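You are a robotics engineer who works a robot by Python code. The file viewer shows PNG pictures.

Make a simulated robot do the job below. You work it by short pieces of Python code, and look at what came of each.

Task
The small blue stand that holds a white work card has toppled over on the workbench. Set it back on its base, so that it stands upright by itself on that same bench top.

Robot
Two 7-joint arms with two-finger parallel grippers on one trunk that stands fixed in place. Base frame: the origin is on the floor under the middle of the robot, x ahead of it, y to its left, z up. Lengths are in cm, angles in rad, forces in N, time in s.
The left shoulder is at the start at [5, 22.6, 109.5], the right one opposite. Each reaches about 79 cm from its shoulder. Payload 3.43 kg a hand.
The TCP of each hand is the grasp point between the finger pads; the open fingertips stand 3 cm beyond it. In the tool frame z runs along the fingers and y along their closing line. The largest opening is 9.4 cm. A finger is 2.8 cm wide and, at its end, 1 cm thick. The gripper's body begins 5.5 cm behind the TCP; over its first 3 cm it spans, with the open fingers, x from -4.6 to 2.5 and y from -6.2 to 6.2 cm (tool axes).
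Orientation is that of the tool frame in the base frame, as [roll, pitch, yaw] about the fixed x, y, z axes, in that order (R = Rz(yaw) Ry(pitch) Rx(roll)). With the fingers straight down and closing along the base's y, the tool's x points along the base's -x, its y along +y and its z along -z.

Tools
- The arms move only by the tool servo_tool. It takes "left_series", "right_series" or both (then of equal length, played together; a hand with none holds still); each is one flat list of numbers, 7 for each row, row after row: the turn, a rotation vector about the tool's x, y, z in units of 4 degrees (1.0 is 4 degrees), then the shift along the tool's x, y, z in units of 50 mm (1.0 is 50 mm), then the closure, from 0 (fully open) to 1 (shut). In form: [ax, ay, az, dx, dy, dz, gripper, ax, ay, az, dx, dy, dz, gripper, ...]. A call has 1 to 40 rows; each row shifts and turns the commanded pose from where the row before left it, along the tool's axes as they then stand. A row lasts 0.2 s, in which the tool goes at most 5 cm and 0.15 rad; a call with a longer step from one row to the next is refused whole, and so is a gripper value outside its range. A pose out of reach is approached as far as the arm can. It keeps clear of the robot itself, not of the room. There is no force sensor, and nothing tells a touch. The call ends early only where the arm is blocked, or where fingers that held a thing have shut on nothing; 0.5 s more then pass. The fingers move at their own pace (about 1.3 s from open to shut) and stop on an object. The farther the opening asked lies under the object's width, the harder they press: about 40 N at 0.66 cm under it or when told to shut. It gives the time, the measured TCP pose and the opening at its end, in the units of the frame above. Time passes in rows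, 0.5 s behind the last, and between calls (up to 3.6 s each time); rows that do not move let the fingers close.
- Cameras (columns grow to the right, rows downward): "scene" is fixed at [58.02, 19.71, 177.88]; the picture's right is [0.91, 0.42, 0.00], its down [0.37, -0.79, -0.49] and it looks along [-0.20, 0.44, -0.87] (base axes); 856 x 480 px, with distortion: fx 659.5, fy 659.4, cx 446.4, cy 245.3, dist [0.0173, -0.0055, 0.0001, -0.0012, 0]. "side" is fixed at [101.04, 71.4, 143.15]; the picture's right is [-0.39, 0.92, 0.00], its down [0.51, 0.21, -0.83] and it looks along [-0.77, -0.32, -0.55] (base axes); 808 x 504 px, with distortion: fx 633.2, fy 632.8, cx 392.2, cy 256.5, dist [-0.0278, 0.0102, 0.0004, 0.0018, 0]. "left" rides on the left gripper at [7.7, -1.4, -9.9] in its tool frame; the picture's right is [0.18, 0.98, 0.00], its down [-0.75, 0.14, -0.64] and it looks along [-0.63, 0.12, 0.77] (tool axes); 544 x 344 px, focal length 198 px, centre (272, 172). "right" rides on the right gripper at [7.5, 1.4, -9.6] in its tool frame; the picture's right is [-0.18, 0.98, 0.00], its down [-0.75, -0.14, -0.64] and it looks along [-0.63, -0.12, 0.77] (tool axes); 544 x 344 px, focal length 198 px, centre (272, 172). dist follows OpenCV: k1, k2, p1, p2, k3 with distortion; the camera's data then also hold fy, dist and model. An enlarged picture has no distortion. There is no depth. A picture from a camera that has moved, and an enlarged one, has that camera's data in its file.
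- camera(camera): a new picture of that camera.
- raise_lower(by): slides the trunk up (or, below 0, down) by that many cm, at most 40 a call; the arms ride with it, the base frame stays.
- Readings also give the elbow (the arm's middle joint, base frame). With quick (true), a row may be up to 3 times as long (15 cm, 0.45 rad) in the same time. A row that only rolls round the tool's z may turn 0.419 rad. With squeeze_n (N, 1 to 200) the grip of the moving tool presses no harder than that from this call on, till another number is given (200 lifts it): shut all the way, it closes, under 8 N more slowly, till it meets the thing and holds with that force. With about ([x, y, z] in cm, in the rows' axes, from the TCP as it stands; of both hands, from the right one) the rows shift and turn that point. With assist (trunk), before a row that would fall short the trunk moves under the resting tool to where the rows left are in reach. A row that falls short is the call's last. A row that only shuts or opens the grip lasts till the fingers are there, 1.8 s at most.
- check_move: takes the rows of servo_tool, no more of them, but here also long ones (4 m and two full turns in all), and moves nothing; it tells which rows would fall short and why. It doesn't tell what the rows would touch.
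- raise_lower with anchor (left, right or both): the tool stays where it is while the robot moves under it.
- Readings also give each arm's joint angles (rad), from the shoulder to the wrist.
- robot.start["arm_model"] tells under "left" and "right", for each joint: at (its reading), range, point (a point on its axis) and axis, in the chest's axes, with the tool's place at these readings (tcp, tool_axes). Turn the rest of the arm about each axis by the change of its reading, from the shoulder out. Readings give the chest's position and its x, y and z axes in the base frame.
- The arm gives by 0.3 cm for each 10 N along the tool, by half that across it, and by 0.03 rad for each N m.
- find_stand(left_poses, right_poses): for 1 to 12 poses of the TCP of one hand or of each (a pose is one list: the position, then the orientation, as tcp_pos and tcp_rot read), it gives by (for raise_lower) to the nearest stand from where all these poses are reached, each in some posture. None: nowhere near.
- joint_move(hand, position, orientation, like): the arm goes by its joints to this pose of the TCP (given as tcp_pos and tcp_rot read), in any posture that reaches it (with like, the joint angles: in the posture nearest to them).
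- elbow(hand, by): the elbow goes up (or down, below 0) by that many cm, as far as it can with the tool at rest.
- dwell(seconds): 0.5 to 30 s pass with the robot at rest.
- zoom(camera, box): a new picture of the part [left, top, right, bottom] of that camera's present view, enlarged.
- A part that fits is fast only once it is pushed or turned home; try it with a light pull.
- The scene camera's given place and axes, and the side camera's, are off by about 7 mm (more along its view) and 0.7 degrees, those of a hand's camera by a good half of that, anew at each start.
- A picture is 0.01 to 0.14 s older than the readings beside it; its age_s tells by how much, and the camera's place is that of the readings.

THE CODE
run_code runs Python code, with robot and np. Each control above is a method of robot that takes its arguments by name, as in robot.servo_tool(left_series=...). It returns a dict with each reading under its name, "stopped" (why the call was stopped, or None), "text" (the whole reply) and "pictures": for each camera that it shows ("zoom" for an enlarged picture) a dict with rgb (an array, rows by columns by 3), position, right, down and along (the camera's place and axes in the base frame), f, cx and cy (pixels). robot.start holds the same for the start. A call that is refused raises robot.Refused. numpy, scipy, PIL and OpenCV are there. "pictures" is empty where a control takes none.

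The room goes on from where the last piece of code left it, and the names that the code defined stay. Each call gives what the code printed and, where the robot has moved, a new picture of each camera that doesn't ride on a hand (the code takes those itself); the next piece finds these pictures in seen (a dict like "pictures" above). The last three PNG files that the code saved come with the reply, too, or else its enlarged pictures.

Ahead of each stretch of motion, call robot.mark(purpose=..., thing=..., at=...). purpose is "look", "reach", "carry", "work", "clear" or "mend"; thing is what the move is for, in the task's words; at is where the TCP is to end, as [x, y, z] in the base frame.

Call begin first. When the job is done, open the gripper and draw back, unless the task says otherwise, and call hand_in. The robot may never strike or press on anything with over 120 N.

Request:
begin()

```text
The code runs in /workdir/runs/start0.
time_s: 0.0
left_tcp_pos: [24.8, 32.47, 116.74]
left_tcp_rot: [-3.141, 0.001, -3.141]
left_width: 9.37
left_joint angles: [0.248, 2.058, 0.483, 2.053, -0.752, 1.911, -2.447]
left_elbow: [2.99, 49.12, 124.71]
right_tcp_pos: [34.02, 6.82, 117.81]
right_tcp_rot: [3.141, 0.001, -3.14]
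right_width: 9.39
right_joint angles: [2.035, -0.038, -1.182, 1.333, -1.164, 2.004, -1.587]
right_elbow: [31.74, -19.8, 124.07]
trunk travel left (down, up): [-12.3, 14.4]
chest position: [-0.07, 0.07, 109.48]
chest axes: [[1.0, 0.0004, 0.0], [-0.0004, 1.0, 0.0], [0.0, 0.0, 1.0]]
at 0 s; pictures: scene, side
```

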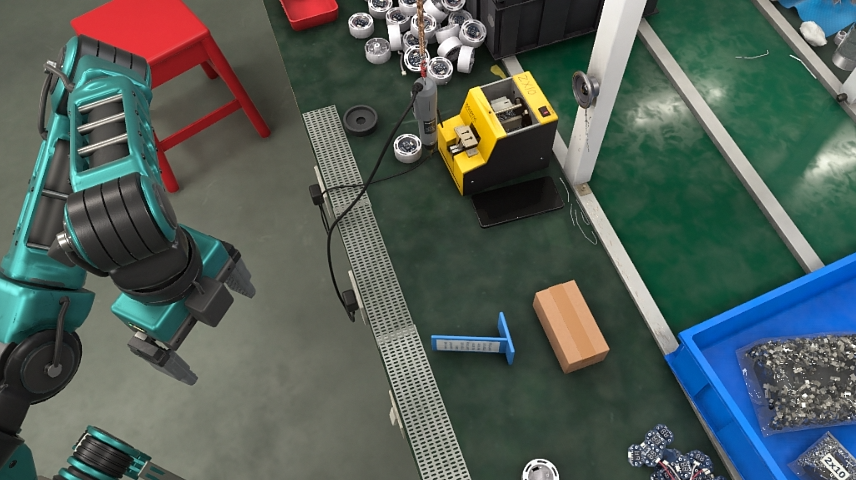

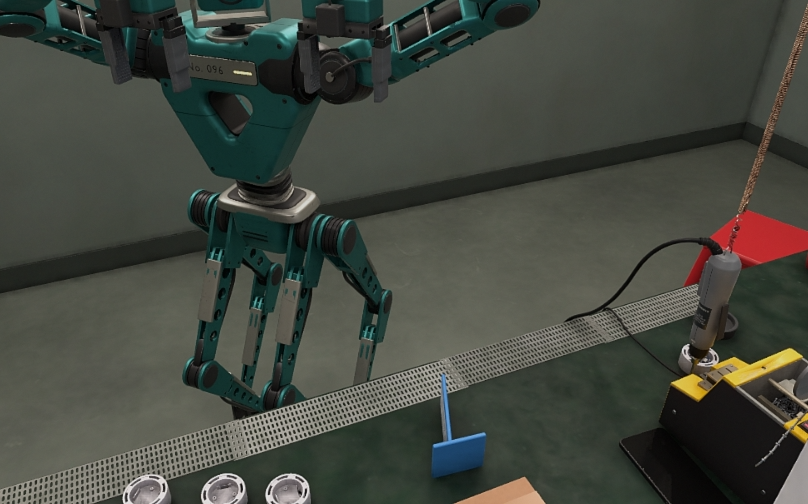

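```python
from PIL import Image
print(robot.start.keys())
print(robot.start['arm_model'])
z1=robot.zoom(camera='scene',box=[410,280,570,390])['pictures']['zoom']
z2=robot.zoom(camera='side',box=[380,360,560,500])['pictures']['zoom']
for z in (z1,z2):
    print({k:v for k,v in z.items() if k!='rgb'}, z['rgb'].shape)
Image.fromarray(z1['rgb']).save('z1.png');Image.fromarray(z2['rgb']).save('z2.png')
```

```text
dict_keys(['stopped', 'text', 'time_s', 'left_tcp_pos', 'left_tcp_rot', 'left_width', 'left_joint angles', 'left_elbow', 'right_tcp_pos', 'right_tcp_rot', 'right_width', 'right_joint angles', 'right_elbow', 'trunk travel left (down, up)', 'chest position', 'chest axes', 'pictures', 'arm_model'])
{'left': {'at': [0.24731, 2.05827, 0.48363, 2.05321, -0.75294, 1.91096, -2.44643], 'range': [[-1.15192, 2.96706], [-0.40143, 2.56563], [-2.56563, 2.56563], [0.03491, 2.51327], [-2.86234, 2.86234], [-2.00713, 2.00713], [-3.00197, 3.00197]], 'point': [[5.0, 16.12, 0.0], [5.0, 22.56, 0.0], [3.95, 30.61, 4.14], [3.03, 48.97, 15.03], [10.35, 44.66, 19.55], [24.83, 32.6, 26.23], [24.83, 32.6, 20.73]], 'axis': [[0.0, -1.0, 0.0], [0.9696, 0.0, 0.2448], [0.1147, -0.8835, -0.4542], [0.6424, 0.4147, -0.6445], [-0.7245, 0.6029, -0.3341], [0.6396, 0.7687, 0.0001], [-0.0004, 0.0003, 1.0]], 'slides': [False, False, False, False, False, False, False], 'tcp': [24.84, 32.6, 7.23], 'tool_axes': [[-1.0, -0.0012, -0.0004], [-0.0012, 1.0, -0.0003], [0.0004, -0.0003, -1.0]]}, 'right': {'at': [2.03575, -0.03787, -1.18124, 1.33361, -1.16379, 2.00311, -1.58668], 'range': [[-1.15192, 2.96706], [-0.40143, 2.56563], [-2.56563, 2.56563], [0.03491, 2.51327], [-2.86234, 2.86234], [-2.00713, 2.00713], [-3.00197, 3.00197]], 'point': [[5.0, -16.12, 0.0], [5.0, -22.56, 0.0], [13.14, -22.22, 4.08], [31.73, -19.56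, 14.26], [33.7, -11.39, 18.93], [33.97, 6.75, 27.33], [33.98, 6.76, 21.83]], 'axis': [[0.0, -1.0, 0.0], [0.4484, 0.0, -0.8938], [0.8932, 0.0378, 0.4481], [-0.4019, -0.3795, 0.8333], [0.014, 0.9074, 0.42], [-0.9999, 0.0155, -0.0002], [0.0002, 0.0011, -1.0]], 'slides': [False, False, False, False, False, False, False], 'tcp': [33.98, 6.78, 8.33], 'tool_axes': [[-1.0, -0.0003, -0.0002], [-0.0003, 1.0, 0.0011], [0.0002, 0.0011, -1.0]]}}
{'position': array([ 58.02,  19.71, 177.88]), 'right': array([0.9083, 0.4182, 0.    ]), 'down': array([ 0.3653, -0.7934, -0.4868]), 'along': array([-0.2036,  0.4422, -0.8735]), 'f': 2874.4, 'cx': 237.9, 'cy': -151.3, 'age_s': 0.061} (479, 856, 3)
{'position': array([101.04,  71.4 , 143.15]), 'right': array([-0.3871,  0.9221,  0.    ]), 'down': array([ 0.5093,  0.2138, -0.8336]), 'along': array([-0.7686, -0.3226, -0.5524]), 'f': 2274.7, 'cx': 124.1, 'cy': -372.3, 'age_s': 0.057} (507, 808, 3)
at 0 s; pictures: z1.png, z2.png
```

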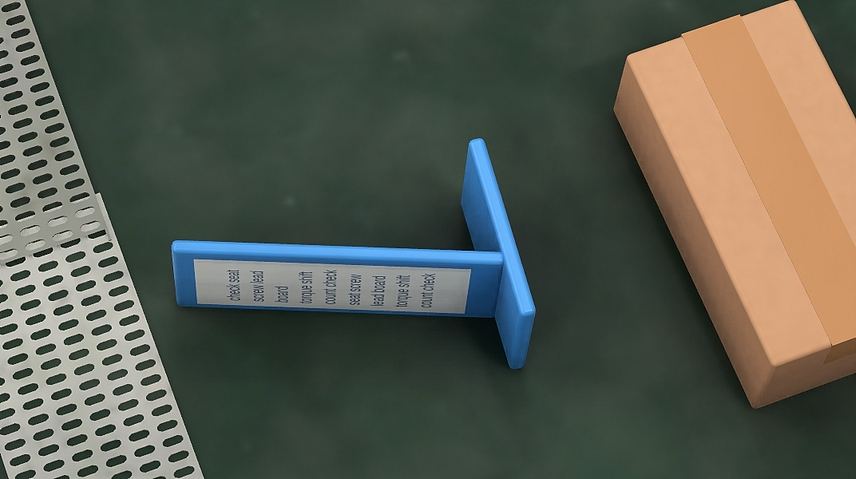

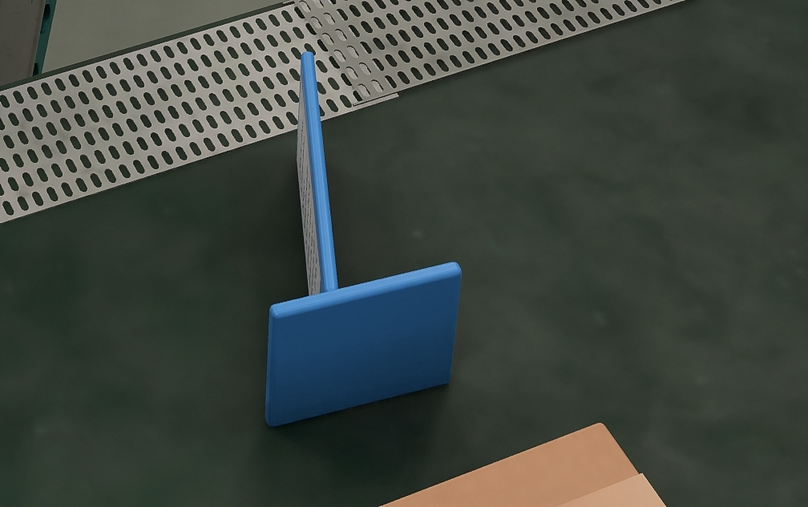

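```python
def ray(c,u,v):
    d=np.array(c['along'])+np.array(c['right'])*(u-c['cx'])/c['f']+np.array(c['down'])*(v-c['cy'])/c.get('fy',c['f'])
    return np.array(c['position'],float),d/np.linalg.norm(d)
def tri(*rs):
    A=np.zeros((3,3));b=np.zeros(3)
    for p,d in rs:
        M=np.eye(3)-np.outer(d,d);A+=M;b+=M@p
    x=np.linalg.solve(A,b)
    return x,[round(float(np.linalg.norm(np.cross(x-p,d))),2) for p,d in rs]
def onz(r,z):
    p,d=r;return p+d*(z-p[2])/d[2]
def proj(c,x):
    q=np.array(x)-c['position'];return np.array([c['cx']+c['f']*(q@c['right'])/(q@c['along']),c['cy']+c['f']*(q@c['down'])/(q@c['along'])])
np.set_printoptions(precision=2,suppress=True)
pairs={'base top +y':((477,141),(456,265)),'base top -y':((527,311),(275,308)),'base bot -y':((518,367),(270,423)),'panel top end':((177,244),(307,54)),'panel bot end':((180,305),(300,160)),'panel top base':((501,257),(331,292)),
'box c':((629,55),(601,424))}
for k,(a,b) in pairs.items(): print(k,*tri(ray(z1,*a),ray(z2,*b)))
z3=robot.zoom(camera='scene',box=[420,300,530,370])['pictures']['zoom']
z4=robot.zoom(camera='side',box=[410,365,510,485])['pictures']['zoom']
l=robot.camera(camera='left')['pictures']['left'];r=robot.camera(camera='right')['pictures']['right']
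Image.fromarray(z3['rgb']).save('z3.png');Image.fromarray(z4['rgb']).save('z4.png')
Image.fromarray(np.hstack([l['rgb'],r['rgb']])).save('h.png')
```

```text
base top +y [48.36 61.18 82.08] [0.38, 0.38]
base top -y [52.36 56.03 81.9 ] [0.42, 0.42]
base bot -y [52.51 56.09 76.07] [0.46, 0.46]
panel top end [40.17 53.13 81.64] [0.28, 0.28]
panel bot end [40.2  53.05 75.85] [0.36, 0.36]
panel top base [50.79 57.55 81.72] [0.37, 0.37]
box c [52.07 67.13 81.17] [0.38, 0.38]
at 0 s; pictures: z3.png, z4.png, h.png
```

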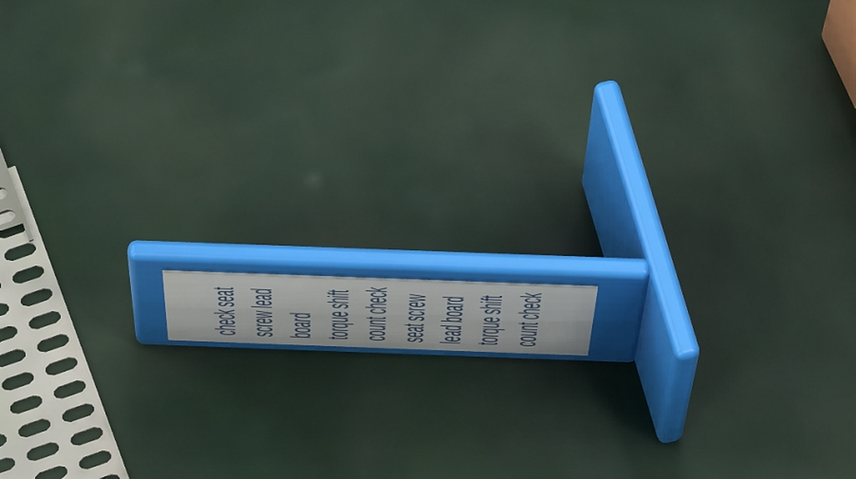

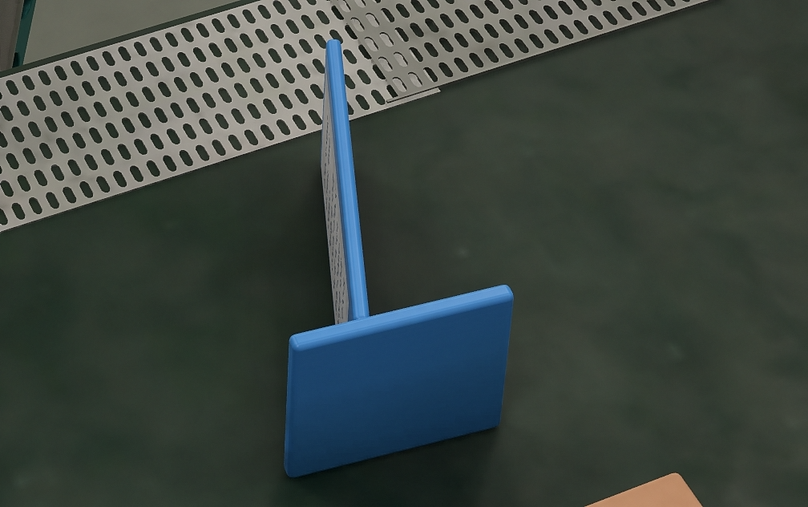

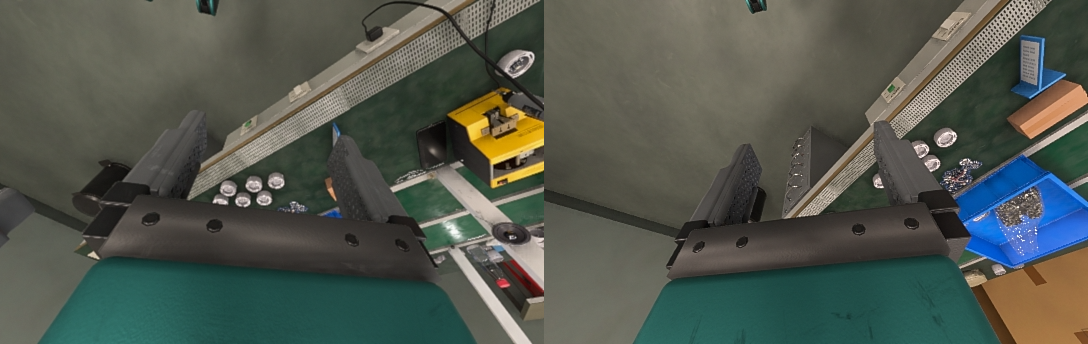

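```python
import cv2
from scipy.spatial.transform import Rotation as Rot
from scipy.optimize import least_squares
S=robot.start['pictures']['scene'];D=robot.start['pictures']['side']
print({k:v for k,v in S.items() if k!='rgb'})
def rayd(c,u,v):
    if 'dist' in c:
        K=np.array([[c['f'],0,c['cx']],[0,c.get('fy',c['f']),c['cy']],[0,0,1]])
        x,y=cv2.undistortPoints(np.array([[[u,v]]],float),K,np.array(c['dist'],float))[0,0]
        d=c['along']+c['right']*x+c['down']*y
        return np.array(c['position'],float),d/np.linalg.norm(d)
    return ray(c,u,v)
for k,p in {'strip in1':(413,324),'strip in2':(470,478),'strip in0':(335,106),'strip out1':(378,340),'strip out2':(420,478),'white':(540,472),'phone1':(482,227),'phone2':(563,207),'boxb1':(565,374),'boxb0':(533,305),'pcb':(632,452),'post':(578,185),'bin':(668,358)}.items():
    print(k,onz(rayd(S,*p),75.7))
for k,p in {'boxt0':(536,292),'boxt1':(574,280),'boxt2':(609,349),'boxt3':(569,364)}.items(): print(k,onz(rayd(S,*p),81.2))
print('strip joint',tri(ray(z1,101,194),ray(z2,398,95)))
print('driver top',tri(rayd(S,424,80),rayd(D,728,254)))
print('driver tip',tri(rayd(S,430,146),rayd(D,697,357)))
print('cable edge',tri(rayd(S,322,193),rayd(D,607,308)))
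AM=robot.start['arm_model']['left']
chest=np.array(robot.start['chest position'])
def fk(q,dz=0):
    R=np.eye(3);t=np.zeros(3);pts=[]
    for i in range(7):
        p=np.array(AM['point'][i]);a=np.array(AM['axis'][i]);a=a/np.linalg.norm(a)
        pts.append(R@p+t+chest+[0,0,dz])
        Ri=Rot.from_rotvec(a*(q[i]-AM['at'][i])).as_matrix()
        t=t+R@(p-Ri@p);R=R@Ri
    return R@np.array(AM['tcp'])+t+chest+[0,0,dz],R@np.array(AM['tool_axes']).T,np.array(pts)
print(fk(robot.start['left_joint angles']))
zr=robot.zoom(camera='right',box=[455,25,544,115])['pictures']['zoom']
Image.fromarray(zr['rgb']).save('zr.png')
zg=robot.zoom(camera='scene',box=[40,160,290,400])['pictures']['zoom']
Image.fromarray(zg['rgb']).save('zg.png')
zh=robot.zoom(camera='side',box=[270,0,430,110])['pictures']['zoom']
Image.fromarray(zh['rgb']).save('zh.png')
```

```text
{'position': array([ 58.02,  19.71, 177.88]), 'right': array([0.91, 0.42, 0.  ]), 'down': array([ 0.37, -0.79, -0.49]), 'along': array([-0.2 ,  0.44, -0.87]), 'f': 659.5, 'cx': 446.4, 'cy': 245.3, 'fy': 659.4, 'dist': array([ 0.02, -0.01,  0.  , -0.  ,  0.  ]), 'model': 'radial', 'age_s': 0.061}
strip in1 [35.43 55.51 75.7 ]
strip in2 [53.88 37.1  75.7 ]
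strip in0 [ 0.52 91.17 75.7 ]
strip out1 [31.45 50.58 75.7 ]
strip out2 [47.15 34.01 75.7 ]
white [62.98 42.23 75.7 ]
phone1 [38.45 77.55 75.7 ]
phone2 [50.26 87.68 75.7 ]
boxb1 [61.28 57.97 75.7 ]
boxb0 [52.31 67.07 75.7 ]
pcb [74.54 50.75 75.7 ]
post [51.15 93.44 75.7 ]
bin [75.5  67.48 75.7 ]
boxt0 [52.24 66.86 81.2 ]
boxt1 [57.09 71.47 81.2 ]
boxt2 [65.92 62.51 81.2 ]
boxt3 [61.13 57.66 81.2 ]
strip joint (array([35.66, 55.67, 76.24]), [0.35, 0.35])
driver top (array([ 24.29,  84.58, 100.04]), [0.03, 0.03])
driver tip (array([24.7 , 85.04, 83.23]), [0.11, 0.11])
cable edge (array([ 8.58, 72.03, 76.06]), [0.33, 0.33])
(array([ 24.76,  32.67, 116.71]), array([[-1., -0.,  0.],
       [-0.,  1., -0.],
       [-0., -0., -1.]]), array([[  4.93,  16.19, 109.48],
       [  4.93,  22.63, 109.48],
       [  3.88,  30.68, 113.62],
       [  2.95,  49.04, 124.5 ],
       [ 10.27,  44.74, 129.02],
       [ 24.76,  32.69, 135.71],
       [ 24.75,  32.68, 130.21]]))
at 0 s; pictures: zr.png, zg.png, zh.png
```

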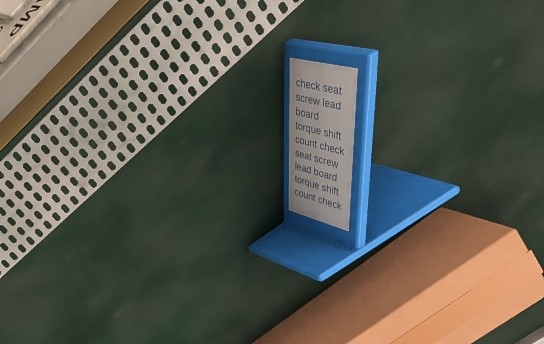

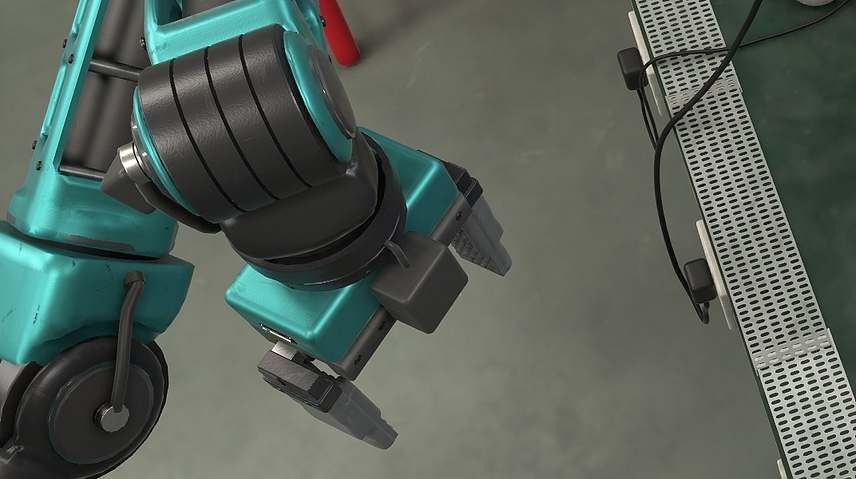

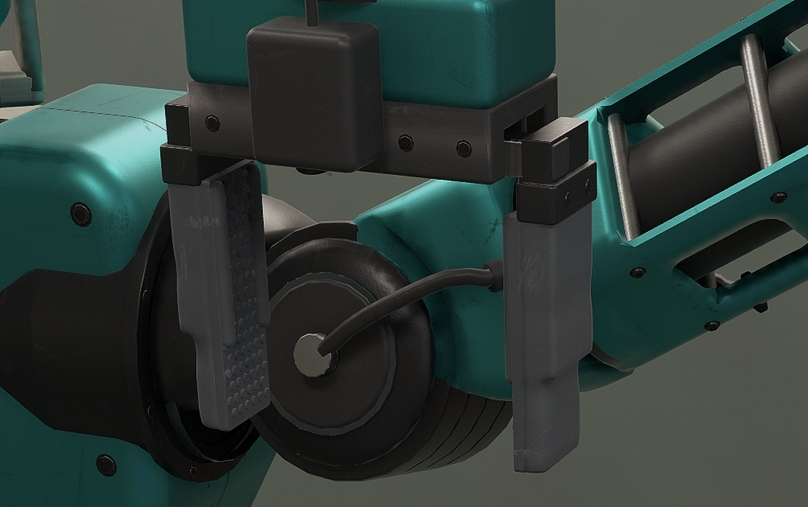

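```python
for s in (-1,1):
    p=np.array([24.8,32.47+s*5.2,113.74]);print(s,proj(zg,p),proj(zh,p))
print('tips',tri(ray(zg,390,441),ray(zh,238,414)),tri(ray(zg,503,267),ray(zh,546,456)))
for k,pr in {'base top +y':(457,189),'base top -y':(322,277),'base bot -y':(251,249),'panel top end':(372,53),'panel bot end':(288,42)}.items():
    a,b=pairs[k];print(k,*tri(ray(z1,*a),ray(z2,*b),ray(zr,*pr)), '|',*tri(ray(z1,*a),ray(zr,*pr)),'|',*tri(ray(z2,*b),ray(zr,*pr)))
lo,hi=np.array(AM['range']).T
def ik(p,R,q0,dz=0,w=0.3):
    def f(q):
        P,Q,_=fk(q,dz)
        return np.r_[(P-p)*3,Rot.from_matrix(Q@R.T).as_rotvec()*100,(q-q0)*w]
    s=least_squares(f,np.clip(q0,lo+.06,hi-.06),bounds=(lo+.05,hi-.05))
    return s.x,np.linalg.norm(s.fun[:6])
Z=np.array([0,0,1.])
n=np.array([-.79,-.613,0]);n/=np.linalg.norm(n)
u=np.array([-.923,-.384,0]);u/=np.linalg.norm(u)
Rup=Rot.from_rotvec(np.cross(n,Z)*np.pi/2).as_matrix()
def Rg(b):
    b=np.radians(b);zt=-u*np.sin(b)-Z*np.cos(b);xt=u*np.cos(b)-Z*np.sin(b)
    return np.c_[xt,np.cross(zt,xt),zt]
q0=np.array(robot.start['left_joint angles'])
G=np.array([40.17,53.1,79.8])-u*3.5
for b in (25,35,45):
    qg,e=ik(G,Rg(b),q0);print('b',b,qg,round(e,2),fk(qg)[2][3])
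    for yaw in (-135,-110,-90,-60,-30,0,30,60,90,110,135):
        Rf=Rot.from_euler('z',yaw,degrees=True).as_matrix()@Rup@Rg(b)
        q=qg
        rv=Rot.from_matrix(Rf@Rg(b).T).as_rotvec()
        for s in np.linspace(0,1,8)[1:]:
            q,e=ik(G+(np.array([47,55,84])-G)*s,Rot.from_rotvec(rv*s).as_matrix()@Rg(b),q)
        print('  ',yaw,q,round(e,2),'elbow',fk(q)[2][3],'ang',round(np.degrees(np.linalg.norm(rv))))
```

```text
-1 [353.29 431.35] [237.04 406.56]
1 [469.46 260.46] [544.66 451.16]
tips (array([ 26.58,  27.91, 113.97]), [0.39, 0.39]) (array([ 26.62,  38.24, 114.11]), [0.29, 0.29])
base top +y [47.93 61.   80.59] [0.69, 0.96, 1.02] | [48.51 62.09 78.55] [0.36, 0.36] | [47.48 60.66 80.45] [0.89, 0.89]
base top -y [52.05 55.75 80.57] [0.65, 0.94, 0.97] | [52.71 56.56 78.77] [0.37, 0.37] | [51.61 55.43 80.44] [0.86, 0.86]
base bot -y [52.21 55.8  74.71] [0.65, 0.96, 0.95] | [52.89 56.58 72.8 ] [0.36, 0.36] | [51.79 55.52 74.59] [0.86, 0.86]
panel top end [39.71 52.82 80.29] [0.66, 0.85, 1.0] | [40.05 53.78 78.21] [0.41, 0.41] | [39.34 52.45 80.2 ] [0.83, 0.83]
panel bot end [39.79 52.76 74.62] [0.57, 0.83, 0.87] | [40.13 53.55 72.67] [0.32, 0.32] | [39.45 52.49 74.54] [0.77, 0.77]
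b 25 [ 0.    1.32 -0.16  1.62 -2.06  1.05 -2.58] 0.0 [  6.9   52.02 101.75]
   -135 [ 1.56  0.67 -2.52  1.94 -2.17  1.96 -2.95] 83.74 elbow [ 29.44  40.59 107.49] ang 149
   -110 [ 1.66  0.71 -2.52  1.83 -1.89  1.91 -2.95] 78.3 elbow [ 28.79  41.54 109.99] ang 132
   -90 [ 1.74  0.74 -2.52  1.69 -1.63  1.87 -2.95] 76.17 elbow [ 28.11  42.25 111.76] ang 120
   -60 [ 1.66  0.87 -2.25  1.35 -1.31  1.96 -2.95] 68.93 elbow [ 25.83  44.77 110.12] ang 104
   -30 [ 1.6   0.92 -2.17  0.99 -0.98  1.96 -2.95] 57.06 elbow [ 24.78  45.72 108.93] ang 94
   0 [ 1.55  0.91 -2.32  0.65 -0.52  1.96 -2.95] 43.43 elbow [ 24.74  45.69 107.71] ang 90
   30 [ 1.43  0.93 -2.42  0.4   0.    1.96 -2.76] 29.62 elbow [ 23.78  46.17 105.24] ang 94
   60 [ 1.04  0.9  -0.3   0.13 -1.47  1.96 -2.36] 11.89 elbow [ 22.62  45.99 101.21] ang 104
   90 [ 0.37  0.96  0.15  0.8  -1.21  1.47 -1.85] 0.0 elbow [12.89 47.73 94.19] ang 120
   110 [-0.05  0.93  0.37  1.25 -1.23  1.01 -1.52] 0.0 elbow [ 5.91 47.44 91.85] ang 132
   135 [-0.18  0.74  0.51  1.6  -1.88  0.7  -0.85] 0.0 elbow [ 2.72 43.8  87.7 ] ang 149
b 35 [-0.3   1.3   0.07  1.72 -2.24  0.88 -2.45] 0.0 [  4.53  51.97 101.32]
   -135 [ 1.62  0.69 -2.52  2.02 -2.15  1.89 -2.95] 86.6 elbow [ 29.11  41.13 108.94] ang 149
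   -110 [ 1.71  0.75 -2.52  1.86 -1.9   1.78 -2.95] 79.79 elbow [ 28.04  42.39 111.1 ] ang 132
   -90 [ 1.79  0.78 -2.52  1.72 -1.64  1.74 -2.95] 75.95 elbow [ 27.09  43.25 112.82] ang 120
   -60 [-1.1   2.21  0.6   1.55 -1.22  1.82 -2.95] 69.98 elbow [ 22.6   46.39 116.58] ang 104
   -30 [ 1.53  0.96 -1.94  0.96 -1.12  1.96 -2.95] 49.01 elbow [ 23.75  46.52 107.91] ang 94
   0 [ 1.48  0.92 -2.07  0.55 -0.71  1.96 -2.95] 33.64 elbow [ 24.63  45.69 106.73] ang 90
   30 [ 1.4   0.88 -2.45  0.24 -0.01  1.96 -2.79] 21.01 elbow [ 24.77  45.16 104.39] ang 94
   60 [ 1.09  0.89 -0.21  0.13 -1.72  1.88 -2.38] 5.58 elbow [ 23.12  45.94 102.19] ang 104
   90 [ 0.28  0.99  0.18  0.98 -1.34  1.38 -1.7 ] 0.0 elbow [11.34 48.25 94.32] ang 120
   110 [-0.04  0.94  0.38  1.34 -1.5   1.04 -1.29] 0.0 elbow [ 6.08 47.64 92.15] ang 132
   135 [-0.05  0.67  0.54  1.64 -2.17  0.98 -0.7 ] 0.0 elbow [ 5.45 42.37 86.3 ] ang 149
b 45 [-0.19  1.62 -0.4   1.78 -2.65  0.52 -1.74] 0.01 [  6.85  53.02 109.7 ]
   -135 [-1.03  2.52 -0.44  1.71 -2.78  0.42 -2.95] 58.03 elbow [ 26.5   41.12 120.43] ang 149
   -110 [-1.1   2.52 -0.61  1.35 -2.81 -0.28 -2.54] 77.26 elbow [ 27.04  41.36 118.85] ang 132
   -90 [-1.1   2.52 -0.75  1.02 -2.81 -0.99 -2.07] 82.14 elbow [ 26.85  41.53 118.95] ang 120
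   -60 [-1.1   2.52 -0.72  0.9  -2.81 -1.45 -1.41] 74.84 elbow [ 26.88  41.5  118.92] ang 104
   -30 [-1.1   2.52 -0.58  0.93 -2.81 -1.63 -0.79] 56.07 elbow [ 27.08  41.31 118.83] ang 94
   0 [ 1.38  0.92 -1.69  0.48 -1.02  1.96 -2.95] 24.45 elbow [ 24.49  45.63 105.53] ang 90
   30 [-1.1   2.2  -0.    0.89  0.11  1.52 -2.85] 25.81 elbow [ 21.74  47.23 115.76] ang 94
   60 [ 1.    0.94 -0.4   0.35 -1.55  1.77 -2.26] 0.01 elbow [ 21.49  46.75 101.04] ang 104
   90 [ 0.23  1.21 -0.14  1.12 -1.17  1.14 -1.59] 0.0 elbow [ 9.38 51.   99.34] ang 120
   110 [-0.17  1.45 -0.1   1.41 -1.04  0.61 -1.21] 0.0 elbow [  6.23  52.77 105.34] ang 132
   135 [-0.    1.61 -0.45  1.65 -2.02  0.34  0.2 ] 0.0 elbow [  6.72  53.03 109.85] ang 149
at 0 s; pictures: none, as the robot has not moved
```

```python
def Zm(cam,box,name):
    z=robot.zoom(camera=cam,box=box)['pictures']['zoom'];Image.fromarray(z['rgb']).save(name+'.png');return z
za=Zm('side',[90,20,220,105],'za')
zb=Zm('left',[150,80,400,238],'zb')
zc=Zm('scene',[140,255,290,395],'zc')
print('cam in zh',proj(zh,l['position']))
```

```text
cam in zh [446.99 -74.23]
at 0 s; pictures: za.png, zb.png, zc.png
```

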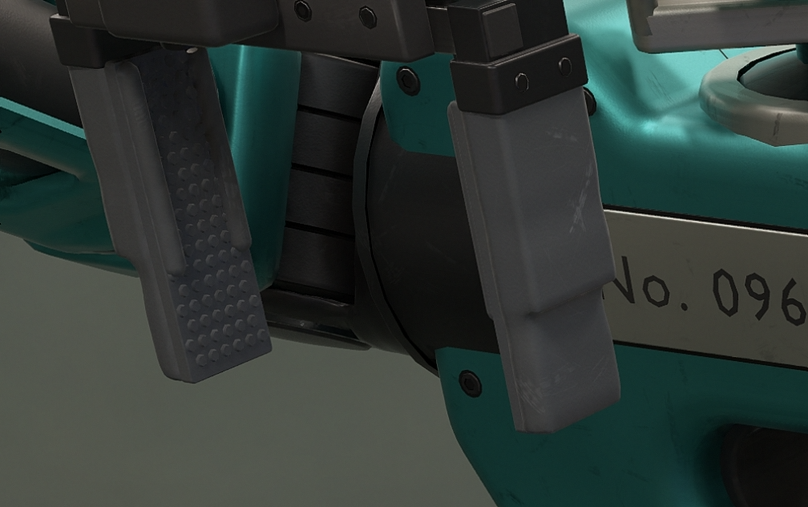

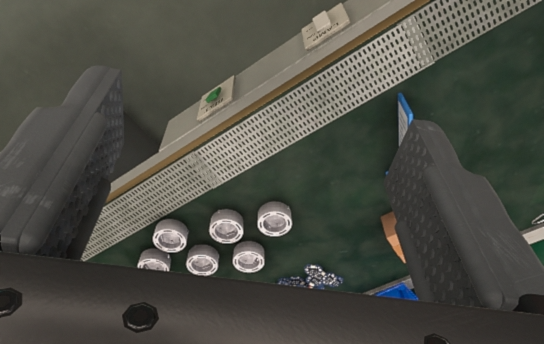

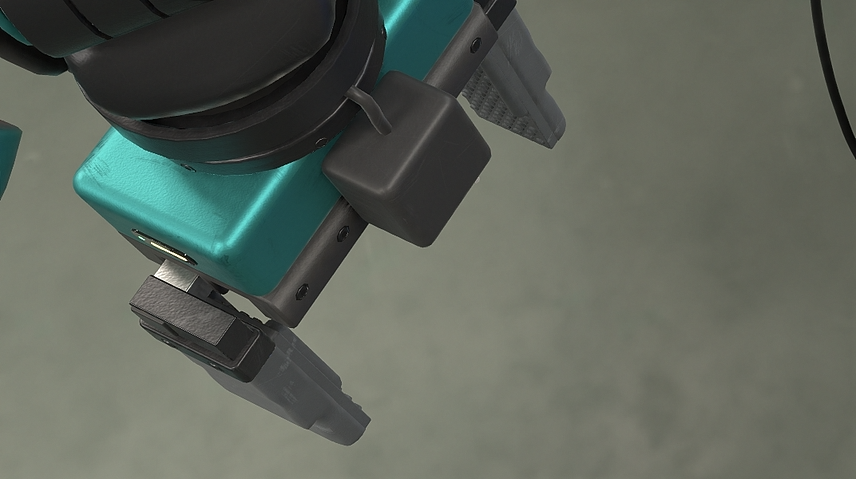

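```python
def corr(c,e,frame=None):
    # e: shift (cm) and turn (rad) in the camera's own axes
    B=np.c_[c['right'],c['down'],c['along']]
    B2=B@Rot.from_rotvec(e[3:]).as_matrix()
    d=dict(c);d['position']=c['position']+B@e[:3];d['right'],d['down'],d['along']=B2.T
    return d
names=['bt+','bt-','bb-','pte','pbe','ptb','joint','boxc','drv']
obs=[]
for nm,k in zip(names,['base top +y','base top -y','base bot -y','panel top end','panel bot end','panel top base']):
    obs+= [(0,z1,nm,pairs[k][0]),(1,z2,nm,pairs[k][1])]
obs+=[(3,zr,'bt+',(457,189)),(3,zr,'bt-',(322,277)),(3,zr,'bb-',(251,249)),(3,zr,'pte',(372,53)),(3,zr,'pbe',(289,42)),(3,zr,'boxc',(517,230)),
(0,z1,'boxc',(629,55)),(1,z2,'boxc',(601,424)),(0,z1,'joint',(101,194)),(1,z2,'joint',(398,95)),(2,zb,'joint',(436,62)),(2,zb,'pbe',(400,95)),(2,zb,'pte',(411,115))]
names=names[:-1]
known=[(1,zh,[26.1,27.785,113.74],(229,430)),(1,zh,[23.5,27.785,113.74],(269,403)),(0,zc,[26.1,27.785,113.74],(371,419)),(1,zh,[26.1,37.155,113.74],(514,470)),(0,zc,[26.1,37.155,113.74],(552,149)),
(1,za,[35.32,2.125,114.81],(194,382)),(1,za,[32.72,2.125,114.81],(271,349)),(1,za,[35.32,11.515,114.81],(516,429))]
sig=np.array([[.5,.5,.9,.009,.009,.009]]*2+[[.28,.28,.4,.005,.005,.005]]*2)
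def res(x,obs,known,names):
    E=x[:24].reshape(4,6);P=dict(zip(names,x[24:].reshape(-1,3)));r=[(E/sig).ravel()]
    for i,c,nm,uv in obs+known:
        X=P[nm] if isinstance(nm,str) else np.array(nm)
        r.append((proj(corr(c,E[i]),X)-uv)/c['f']*((X-c['position'])@c['along'])/0.1)
    r.append([(P['bt+'][2]-P['bt-'][2])/.1,(P['pte'][2]-P['ptb'][2])/.15])
    return np.concatenate(r)
x0=np.r_[np.zeros(24),np.concatenate([tri(*[ray(c,*uv) for i,c,m,uv in obs if m==nm])[0] for nm in names])]
s=least_squares(res,x0,args=(obs,known,names),loss='soft_l1',f_scale=2)
E=s.x[:24].reshape(4,6);P=dict(zip(names,s.x[24:].reshape(-1,3)))
print(E/sig);print(s.fun[24:]);[print(k,v) for k,v in P.items()]
cov=np.linalg.inv(s.jac.T@s.jac);print(np.sqrt(np.diag(cov))[24:33])
```

```text
[[-0.71  0.36  0.48  0.36 -1.12 -0.35]
 [-0.68 -0.14  0.02  0.12  0.28  0.65]
 [-0.35  0.11  0.45 -0.16 -0.54 -0.13]
 [ 0.77 -0.39 -2.33  0.64  1.59 -0.18]]
[-0.31  0.25 -0.26  0.39 -0.    0.03 -0.34  0.22  0.35 -0.31 -0.29 -0.1
 -0.23  1.2  -0.28  0.33  0.92 -0.77  0.05 -0.79 -0.06  0.28  0.27  0.04
  0.46  0.11  0.23 -0.18 -0.14 -0.28  0.7  -0.15 -0.69  0.3  -0.28  0.07
  0.07 -0.1   0.3  -0.27 -0.8  -0.5   0.28  0.36 -0.59  0.48  0.03 -0.66
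  0.41  0.2   0.54 -0.3   0.54  0.04  0.34 -0.57 -0.85 -0.37 -0.39  0.67
  0.36 -0.11  0.11  0.2  -0.61  0.28 -0.05 -0.18]
bt+ [47.06 60.95 80.92]
bt- [51.2  55.73 80.93]
bb- [51.36 55.8  75.08]
pte [38.89 52.75 80.66]
pbe [38.98 52.76 75.07]
ptb [49.58 57.28 80.68]
joint [34.15 55.41 75.06]
boxc [50.76 67.04 79.93]
[0.21 0.17 0.28 0.21 0.16 0.28 0.22 0.17 0.32]
at 0 s; pictures: none, as the robot has not moved
```

```python
def unit(v): return v/np.linalg.norm(v)
u=P['pte']-P['ptb'];u[2]=0;u=unit(u)
d=P['bt+']-P['bt-'];d[2]=0;d=unit(d);n=np.cross(Z,d)
print(u,d,n,np.degrees(np.arccos(u@n)))
Rup=Rot.from_rotvec(np.cross(n,Z)*np.pi/2).as_matrix()
O=(P['bt+']+P['bt-'])/2-n*.3;O[2]=77.95
G=P['pte']-u*4;G[2]=79.2
def pose(r): return np.array(r['left_tcp_pos']),Rot.from_euler('xyz',r['left_tcp_rot']).as_matrix()
def rows(p,R,way):
    out=[]
    for p2,R2,g in way:
        out+=list(Rot.from_matrix(R.T@R2).as_rotvec()/np.radians(4))+list(R.T@(p2-p)/5)+[g];p,R=p2,R2
    return [float(v) for v in out]
def slerp(R1,R2,s): return Rot.from_rotvec(Rot.from_matrix(R2@R1.T).as_rotvec()*s).as_matrix()@R1
def Rz(a): return Rot.from_euler('z',a,degrees=True).as_matrix()
p0,R0=pose(robot.start)
for b in (45,):
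  RG=Rg(b);pre=G-11*RG[:,2]
  for yaw in (45,60,70,80,90,100):
    T=Rz(yaw)@Rup;RF=T@RG;F=np.array([46.5,55,74.9])+T@(G-O)
    way=[(pre,RG,.4),(G,RG,.4),(G+[0,0,6],RG,.4),(F+[0,0,5],RF,.4),(F,RF,.4),(F-RF[:,2]*10,RF,.4)]
    c=robot.check_move(left_series=rows(p0,R0,way))
    q,e=ik(F,RF,np.array([0.23,1.21,-0.14,1.12,-1.17,1.14,-1.59]))
    print(b,yaw,F,RF[:,2],q,round(e,2),c['text'])
```

```text
[-0.92 -0.39  0.  ] [-0.62  0.78  0.  ] [-0.78 -0.62  0.  ] 15.441070685505892
45 45 [45.73 56.35 82.84] [ 0.11 -0.72 -0.68] [ 1.15  0.9  -0.61  0.13 -1.57  1.88 -2.57] 7.63 left hand would fall short: row 4, 5, 6 (row 4: the arm is stretched; short by 0.5 cm and 0.175 rad; no clear posture reaches the last pose from here; with assist the robot looks for a place from which the rows are in reach)
45 60 [45.41 56.1  82.84] [ 0.29 -0.67 -0.68] [ 0.95  0.98 -0.44  0.35 -1.47  1.75 -2.29] 0.02 left hand would fall short: row 6 (row 6: the arm is stretched; short by 9.4 cm and 0.0 rad; no clear posture reaches the last pose from here; it does with the tool turned by [0.506, 0.07, 0.14] rad about the base axes; with assist the robot looks for a place from which the rows are in reach)
45 70 [45.24 55.9  82.84] [ 0.4  -0.61 -0.68] [ 0.59  1.09 -0.28  0.74 -1.27  1.55 -2.  ] 0.0 every row is in reach
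45 80 [45.1  55.66 82.84] [ 0.5  -0.53 -0.68] [ 0.31  1.18 -0.17  0.98 -1.16  1.32 -1.81] 0.0 every row is in reach
45 90 [45.01 55.41 82.84] [ 0.59 -0.44 -0.68] [ 0.05  1.24 -0.03  1.17 -1.11  1.09 -1.62] 0.0 every row is in reach
45 100 [44.96 55.15 82.84] [ 0.65 -0.33 -0.68] [-0.18  1.23  0.17  1.33 -1.22  0.93 -1.39] 0.0 every row is in reach
at 0 s; pictures: scene, side
```

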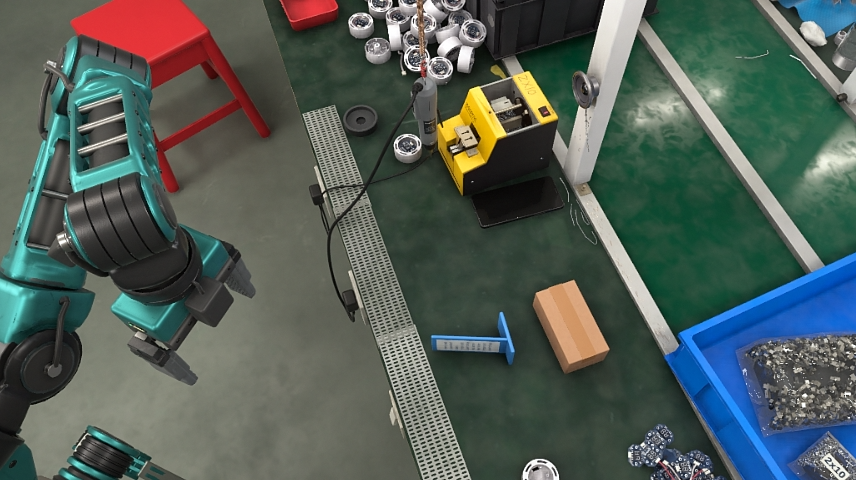

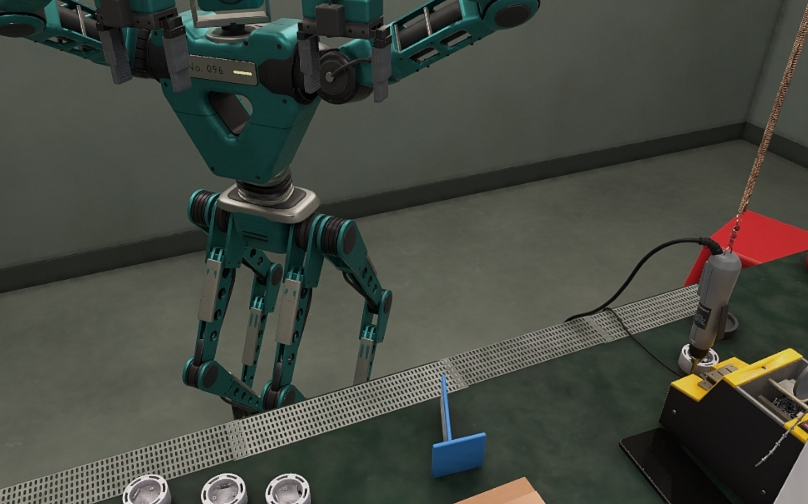

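```python
def ease(N):
    t=np.arange(1,N+1)/N;return .5-.5*np.cos(np.pi*t)
RG=Rg(45);pre=G-11*RG[:,2]
ctrl=pre-RG[:,2]*12
way=[((1-s)**2*p0+2*s*(1-s)*ctrl+s*s*pre,slerp(R0,RG,s),.4*s) for s in ease(15)]
ser=rows(p0,R0,way)
c=robot.check_move(left_series=ser);print(c['text'])
if 'every row' in c['text']:
    robot.mark(purpose='reach',thing='small blue stand',at=[float(v) for v in pre])
    r1=robot.servo_tool(left_series=ser);print(r1['text'],pre,Rot.from_matrix(RG).as_euler('xyz'))
    l1=robot.camera(camera='left')['pictures']['left'];Image.fromarray(l1['rgb']).save('l1.png')
    pp=np.array([proj(corr(l1,E[2]),P[k]) for k in names]);print(pp)
    y1=Zm('left',[190,70,360,177],'y1')
```

```text
every row is in reach
time_s: 3.5
left_tcp_pos: [35.44, 51.29, 87.16]
left_tcp_rot: [3.138, 0.781, -2.741]
left_width: 5.67
left_joint angles: [1.061, 1.927, -1.534, 2.187, -2.543, 0.644, -1.868]
left_elbow: [-2.45, 51.38, 114.03]
right_tcp_pos: [34.02, 6.81, 117.81]
right_tcp_rot: [3.141, 0.001, -3.14]
right_width: 9.39
right_joint angles: [2.035, -0.038, -1.182, 1.333, -1.164, 2.004, -1.587]
right_elbow: [31.74, -19.8, 124.07]
left joints allow a turn about the tool's z of: [1.571, -5.934]
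trunk travel left (down, up): [-12.3, 14.4]
chest position: [-0.07, 0.07, 109.5]
chest axes: [[1.0, 0.0, 0.0], [0.0, 1.0, 0.0], [0.0, 0.0, 1.0]] [35.41 51.27 86.98] [-3.14  0.79 -2.74]
[[294.83 137.73]
 [248.98 133.73]
 [254.53  96.07]
 [275.97  94.56]
 [283.65  34.44]
 [263.75 132.75]
 [350.22  11.76]
 [310.75 144.46]]
at 4 s; pictures: scene, side, l1.png, y1.png
```

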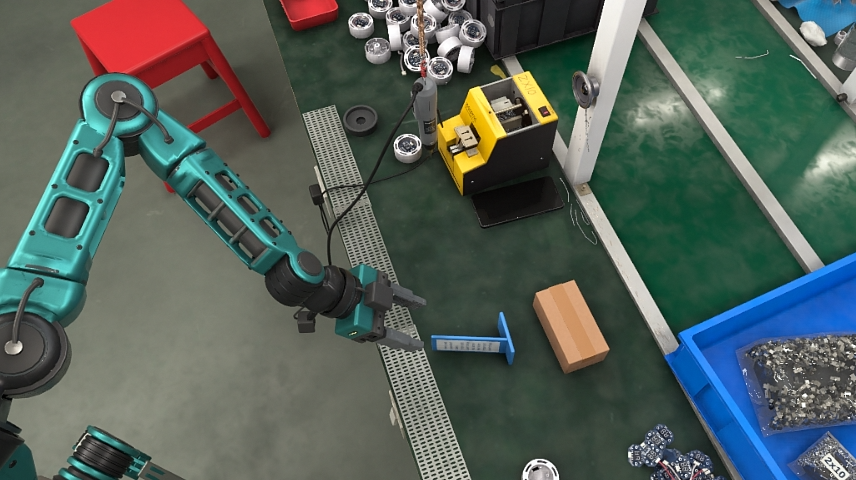

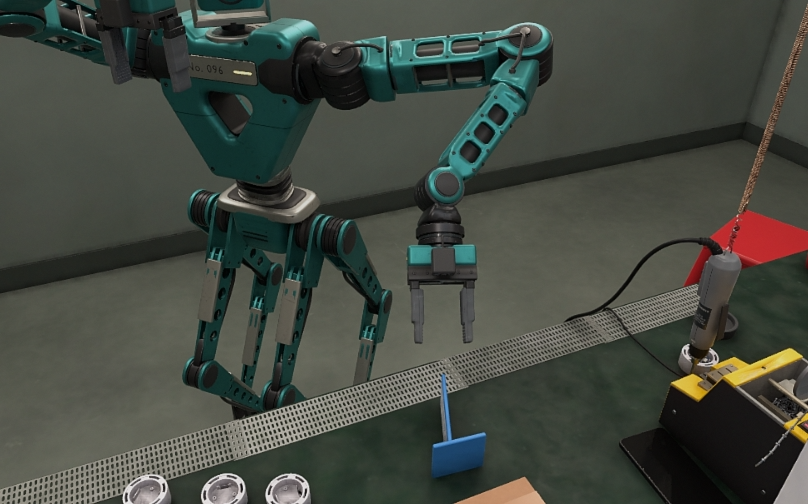

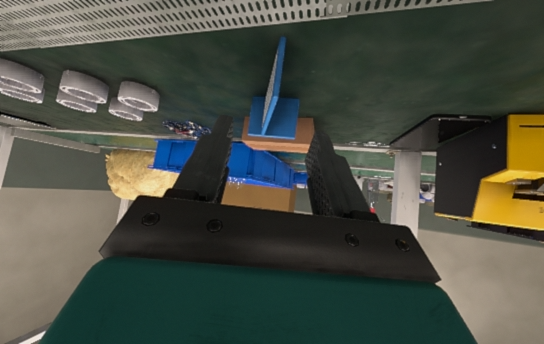

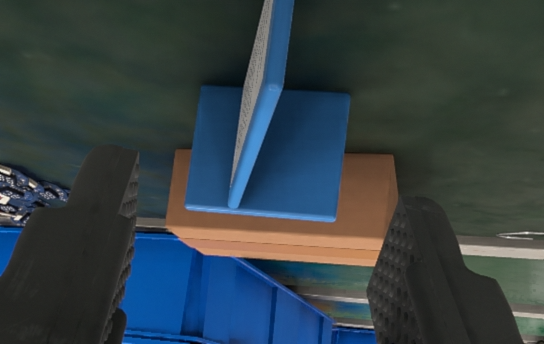

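```python
y2=Zm('scene',[280,255,530,385],'y2')
y3=Zm('side',[340,300,560,485],'y3')
y4=Zm('left',[220,0,380,101],'y4')
print(proj(corr(y2,E[0]),l1['position']))
```

```text
[132.58 243.1 ]
at 4 s; pictures: y2.png, y3.png, y4.png
```

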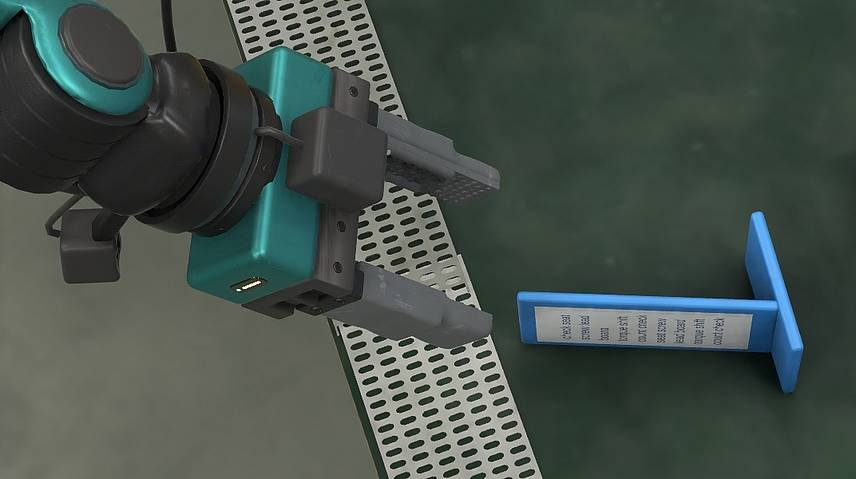

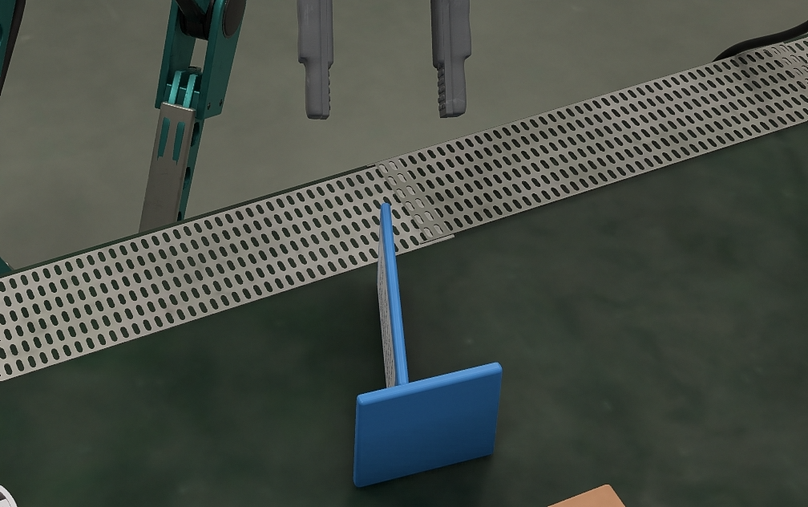

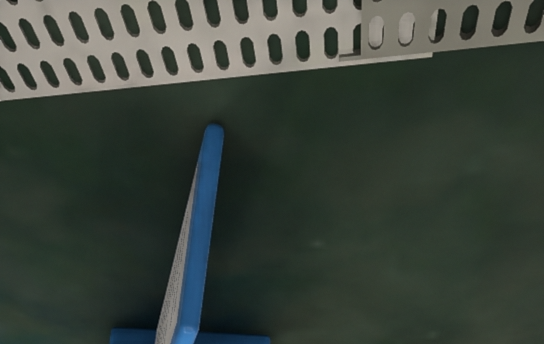

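```python
p1,R1=pose(r1);h=5.67/2
tp=lambda x,y:list(p1+R1@np.array([x,y,3]))
obs2=obs+[(2,y1,'pte',(271,88)),(2,y1,'bt+',(334,219)),(2,y1,'bt-',(188,208)),(2,y1,'bb-',(203,90)),(2,y4,'pbe',(214,130)),(2,y4,'joint',(432,55))]
known2=known+[(0,y2,tp(-1.3,h),(499,188)),(0,y2,tp(1.3,h),(455,204)),(0,y2,tp(-1.3,-h),(492,315)),(1,y3,tp(1.3,-h),(328,118)),(1,y3,tp(1.3,h),(441,116))]
s2=least_squares(res,s.x,args=(obs2,known2,names),loss='soft_l1',f_scale=2)
E=s2.x[:24].reshape(4,6);P=dict(zip(names,s2.x[24:].reshape(-1,3)))
print(E/sig);print(s2.fun[24:]);[print(k,v) for k,v in P.items()]
# outline fit
from scipy.spatial import ConvexHull
import itertools
def outline(c,seed):
    hsv=cv2.cvtColor(c['rgb'],cv2.COLOR_RGB2HSV);im=c['rgb'].astype(int)
    m=((im[...,2]-im[...,1]>12)&(im[...,2]-im[...,0]>25)).astype(np.uint8)
    cs,_=cv2.findContours(m,cv2.RETR_EXTERNAL,cv2.CHAIN_APPROX_NONE)
    cc=max(cs,key=lambda k:cv2.pointPolygonTest(k,(float(seed[0]),float(seed[1])),True))[:,0,:].astype(float)
    return cc[::max(1,len(cc)//120)]+.5
def boxes(sh,r):
    # stand frame: x back, y side, z up, origin under the base's middle
    Dp,W,tb,L,Wp,tp_,x0_,lean=sh
    b=np.array([[a*(Dp/2-r),b_*(W/2-r),tb/2+c_*(tb/2-r)] for a,b_,c_ in itertools.product((-1,1),repeat=3)])
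    up=np.array([np.sin(lean),0,np.cos(lean)]);nn=np.array([np.cos(lean),0,-np.sin(lean)])
    p=np.array([np.array([x0_,b_*(Wp/2-r),tb/2])+up*(L-r)*(c_>0)+nn*a*(tp_/2-r) for a,b_,c_ in itertools.product((-1,1),repeat=3)])
    return b,p
def sdist(pts,poly):
    poly=poly[ConvexHull(poly).vertices];a=poly;b=np.roll(poly,-1,0);e=b-a
    w=pts[:,None]-a[None];t=np.clip((w*e).sum(-1)/(e*e).sum(-1),0,1)
    dd=np.linalg.norm(w-t[...,None]*e,axis=-1).min(1)
    ins=((e[None,:,0]*w[...,1]-e[None,:,1]*w[...,0])>=0).all(1)
    return np.where(ins,-dd,dd)
def projN(c,X):
    q=X-c['position'];return np.c_[c['cx']+c['f']*(q@c['right'])/(q@c['along']),c['cy']+c['f']*(q@c['down'])/(q@c['along'])]
def silres(c,pts,Os,Rs,sh,r=.2):
    o=[]
    for B in boxes(sh,r):
        X=B@Rs.T+Os;k=((X.mean(0)-c['position'])@c['along'])/c['f']
        o.append(sdist(pts,projN(c,X))*k-r)
    return np.minimum(*o)
views=[(0,z3,outline(z3,(640,200))),(1,z4,outline(z4,(400,380))),(3,zr,outline(zr,(400,200)))]
o1=outline(y1,(300,160));views.append((2,y1,o1[o1[:,1]>80]))
Rs0=np.c_[d,np.cross(n,d),n]
def f(x):
    Ee=x[:24].reshape(4,6);y=x[48:]
    Rs=Rot.from_rotvec(y[3:6]).as_matrix()@Rs0
    return np.concatenate([res(x[:48],obs2,known2,names)]+[silres(corr(c,Ee[i]),pts,y[:3],Rs,y[6:])/.1 for i,c,pts in views])
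s3=least_squares(f,np.r_[s2.x,O,0,0,0,7,6,.6,12,6,.6,-1,.26],loss='soft_l1',f_scale=1)
y=s3.x[48:];E=s3.x[:24].reshape(4,6)
print('O',y[:3],'rot deg',np.degrees(y[3:6]),'shape',y[6:],np.degrees(y[-1]),'rms',np.median(abs(s3.fun[120:]))*.1)
```

```text
[[-1.34  0.16  0.13  0.24 -0.45 -0.38]
 [-1.03 -0.22 -0.22 -0.05  0.47  0.91]
 [-0.6  -0.07  0.06 -1.32 -0.76  0.66]
 [ 0.81  0.04 -2.28  0.15  1.55  0.3 ]]
[-0.35  0.14 -0.06  0.39  0.05 -0.07 -0.36  0.24  0.33 -0.35 -0.6  -0.32
 -0.22  1.15 -0.46  0.18  0.87 -1.01  0.11 -0.69 -0.12  0.27  0.26  0.12
  0.48 -0.04  0.23 -0.17 -0.07  0.15  0.63 -0.24 -0.66  0.15 -0.33  0.16
 -0.   -0.06  0.46 -0.33 -0.98 -0.6   0.29  0.43 -0.72  0.66  0.18 -0.41
  0.4   0.55  0.26 -0.14 -0.46  0.13 -0.02 -0.26  0.46 -0.28 -0.42 -0.22
  0.08 -0.02  0.46 -0.61  0.38 -0.32  0.15 -0.74 -0.97 -0.82 -0.91  0.66
  0.52  0.1   0.19  0.37 -0.39  0.36 -0.33  1.19  1.56  0.89 -0.06 -1.49
  0.68  0.28 -0.8   0.48 -0.27 -0.26]
bt+ [47.4  61.   81.04]
bt- [51.55 55.76 81.06]
bb- [51.74 55.81 75.27]
pte [39.21 52.78 80.76]
pbe [39.32 52.82 75.15]
ptb [49.92 57.31 80.8 ]
joint [34.48 55.48 75.11]
boxc [51.14 67.07 80.08]
O [49.76 58.61 78.12] rot deg [ 1.27 -0.63  0.16] shape [ 6.96  5.94  0.63 12.17  6.2   0.4  -1.22  0.29] 16.497042737331515 rms 0.025560818801189503
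at 4 s; pictures: none, as the robot has not moved
```

```python
E=s2.x[:24].reshape(4,6)
u=P['pte']-P['ptb'];u[2]=0;u=unit(u);RG=Rg(45)
G=P['pte']-u*4;G[2]=79.3
way=[(p1+(G-p1)*s,slerp(R1,RG,s),.4+.15*s) for s in ease(7)]+[(G,RG,1.)]
ser=rows(p1,R1,way)
c=robot.check_move(left_series=ser);print(c['text'])
if 'every row' in c['text']:
    robot.mark(purpose='reach',thing='small blue stand',at=[float(v) for v in G])
    r2=robot.servo_tool(left_series=ser,squeeze_n=30);print(r2['text'],G,Rot.from_matrix(RG).as_euler('xyz'))
    g1=Zm('scene',[390,290,540,380],'g1');g2=Zm('side',[380,360,560,490],'g2');g3=Zm('left',[170,30,380,210],'g3')
```

```text
every row is in reach
time_s: 7.0
left_tcp_pos: [43.13, 54.54, 79.27]
left_tcp_rot: [3.141, 0.791, -2.741]
left_width: 0.85
left_joint angles: [1.025, 1.585, -1.607, 1.78, -2.676, 0.532, -1.758]
left_elbow: [6.28, 53.23, 108.67]
right_tcp_pos: [34.02, 6.82, 117.81]
right_tcp_rot: [3.141, 0.001, -3.14]
right_width: 9.39
right_joint angles: [2.035, -0.038, -1.182, 1.333, -1.164, 2.004, -1.587]
right_elbow: [31.74, -19.8, 124.07]
left joints allow a turn about the tool's z of: [1.222, -4.712]
trunk travel left (down, up): [-12.3, 14.4]
chest position: [-0.07, 0.07, 109.49]
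chest axes: [[1.0, 0.0, 0.0], [0.0, 1.0, 0.0], [0.0, 0.0, 1.0]] [42.9  54.34 79.3 ] [-3.14  0.79 -2.74]
at 7 s; pictures: scene, side, g1.png, g2.png, g3.png
```

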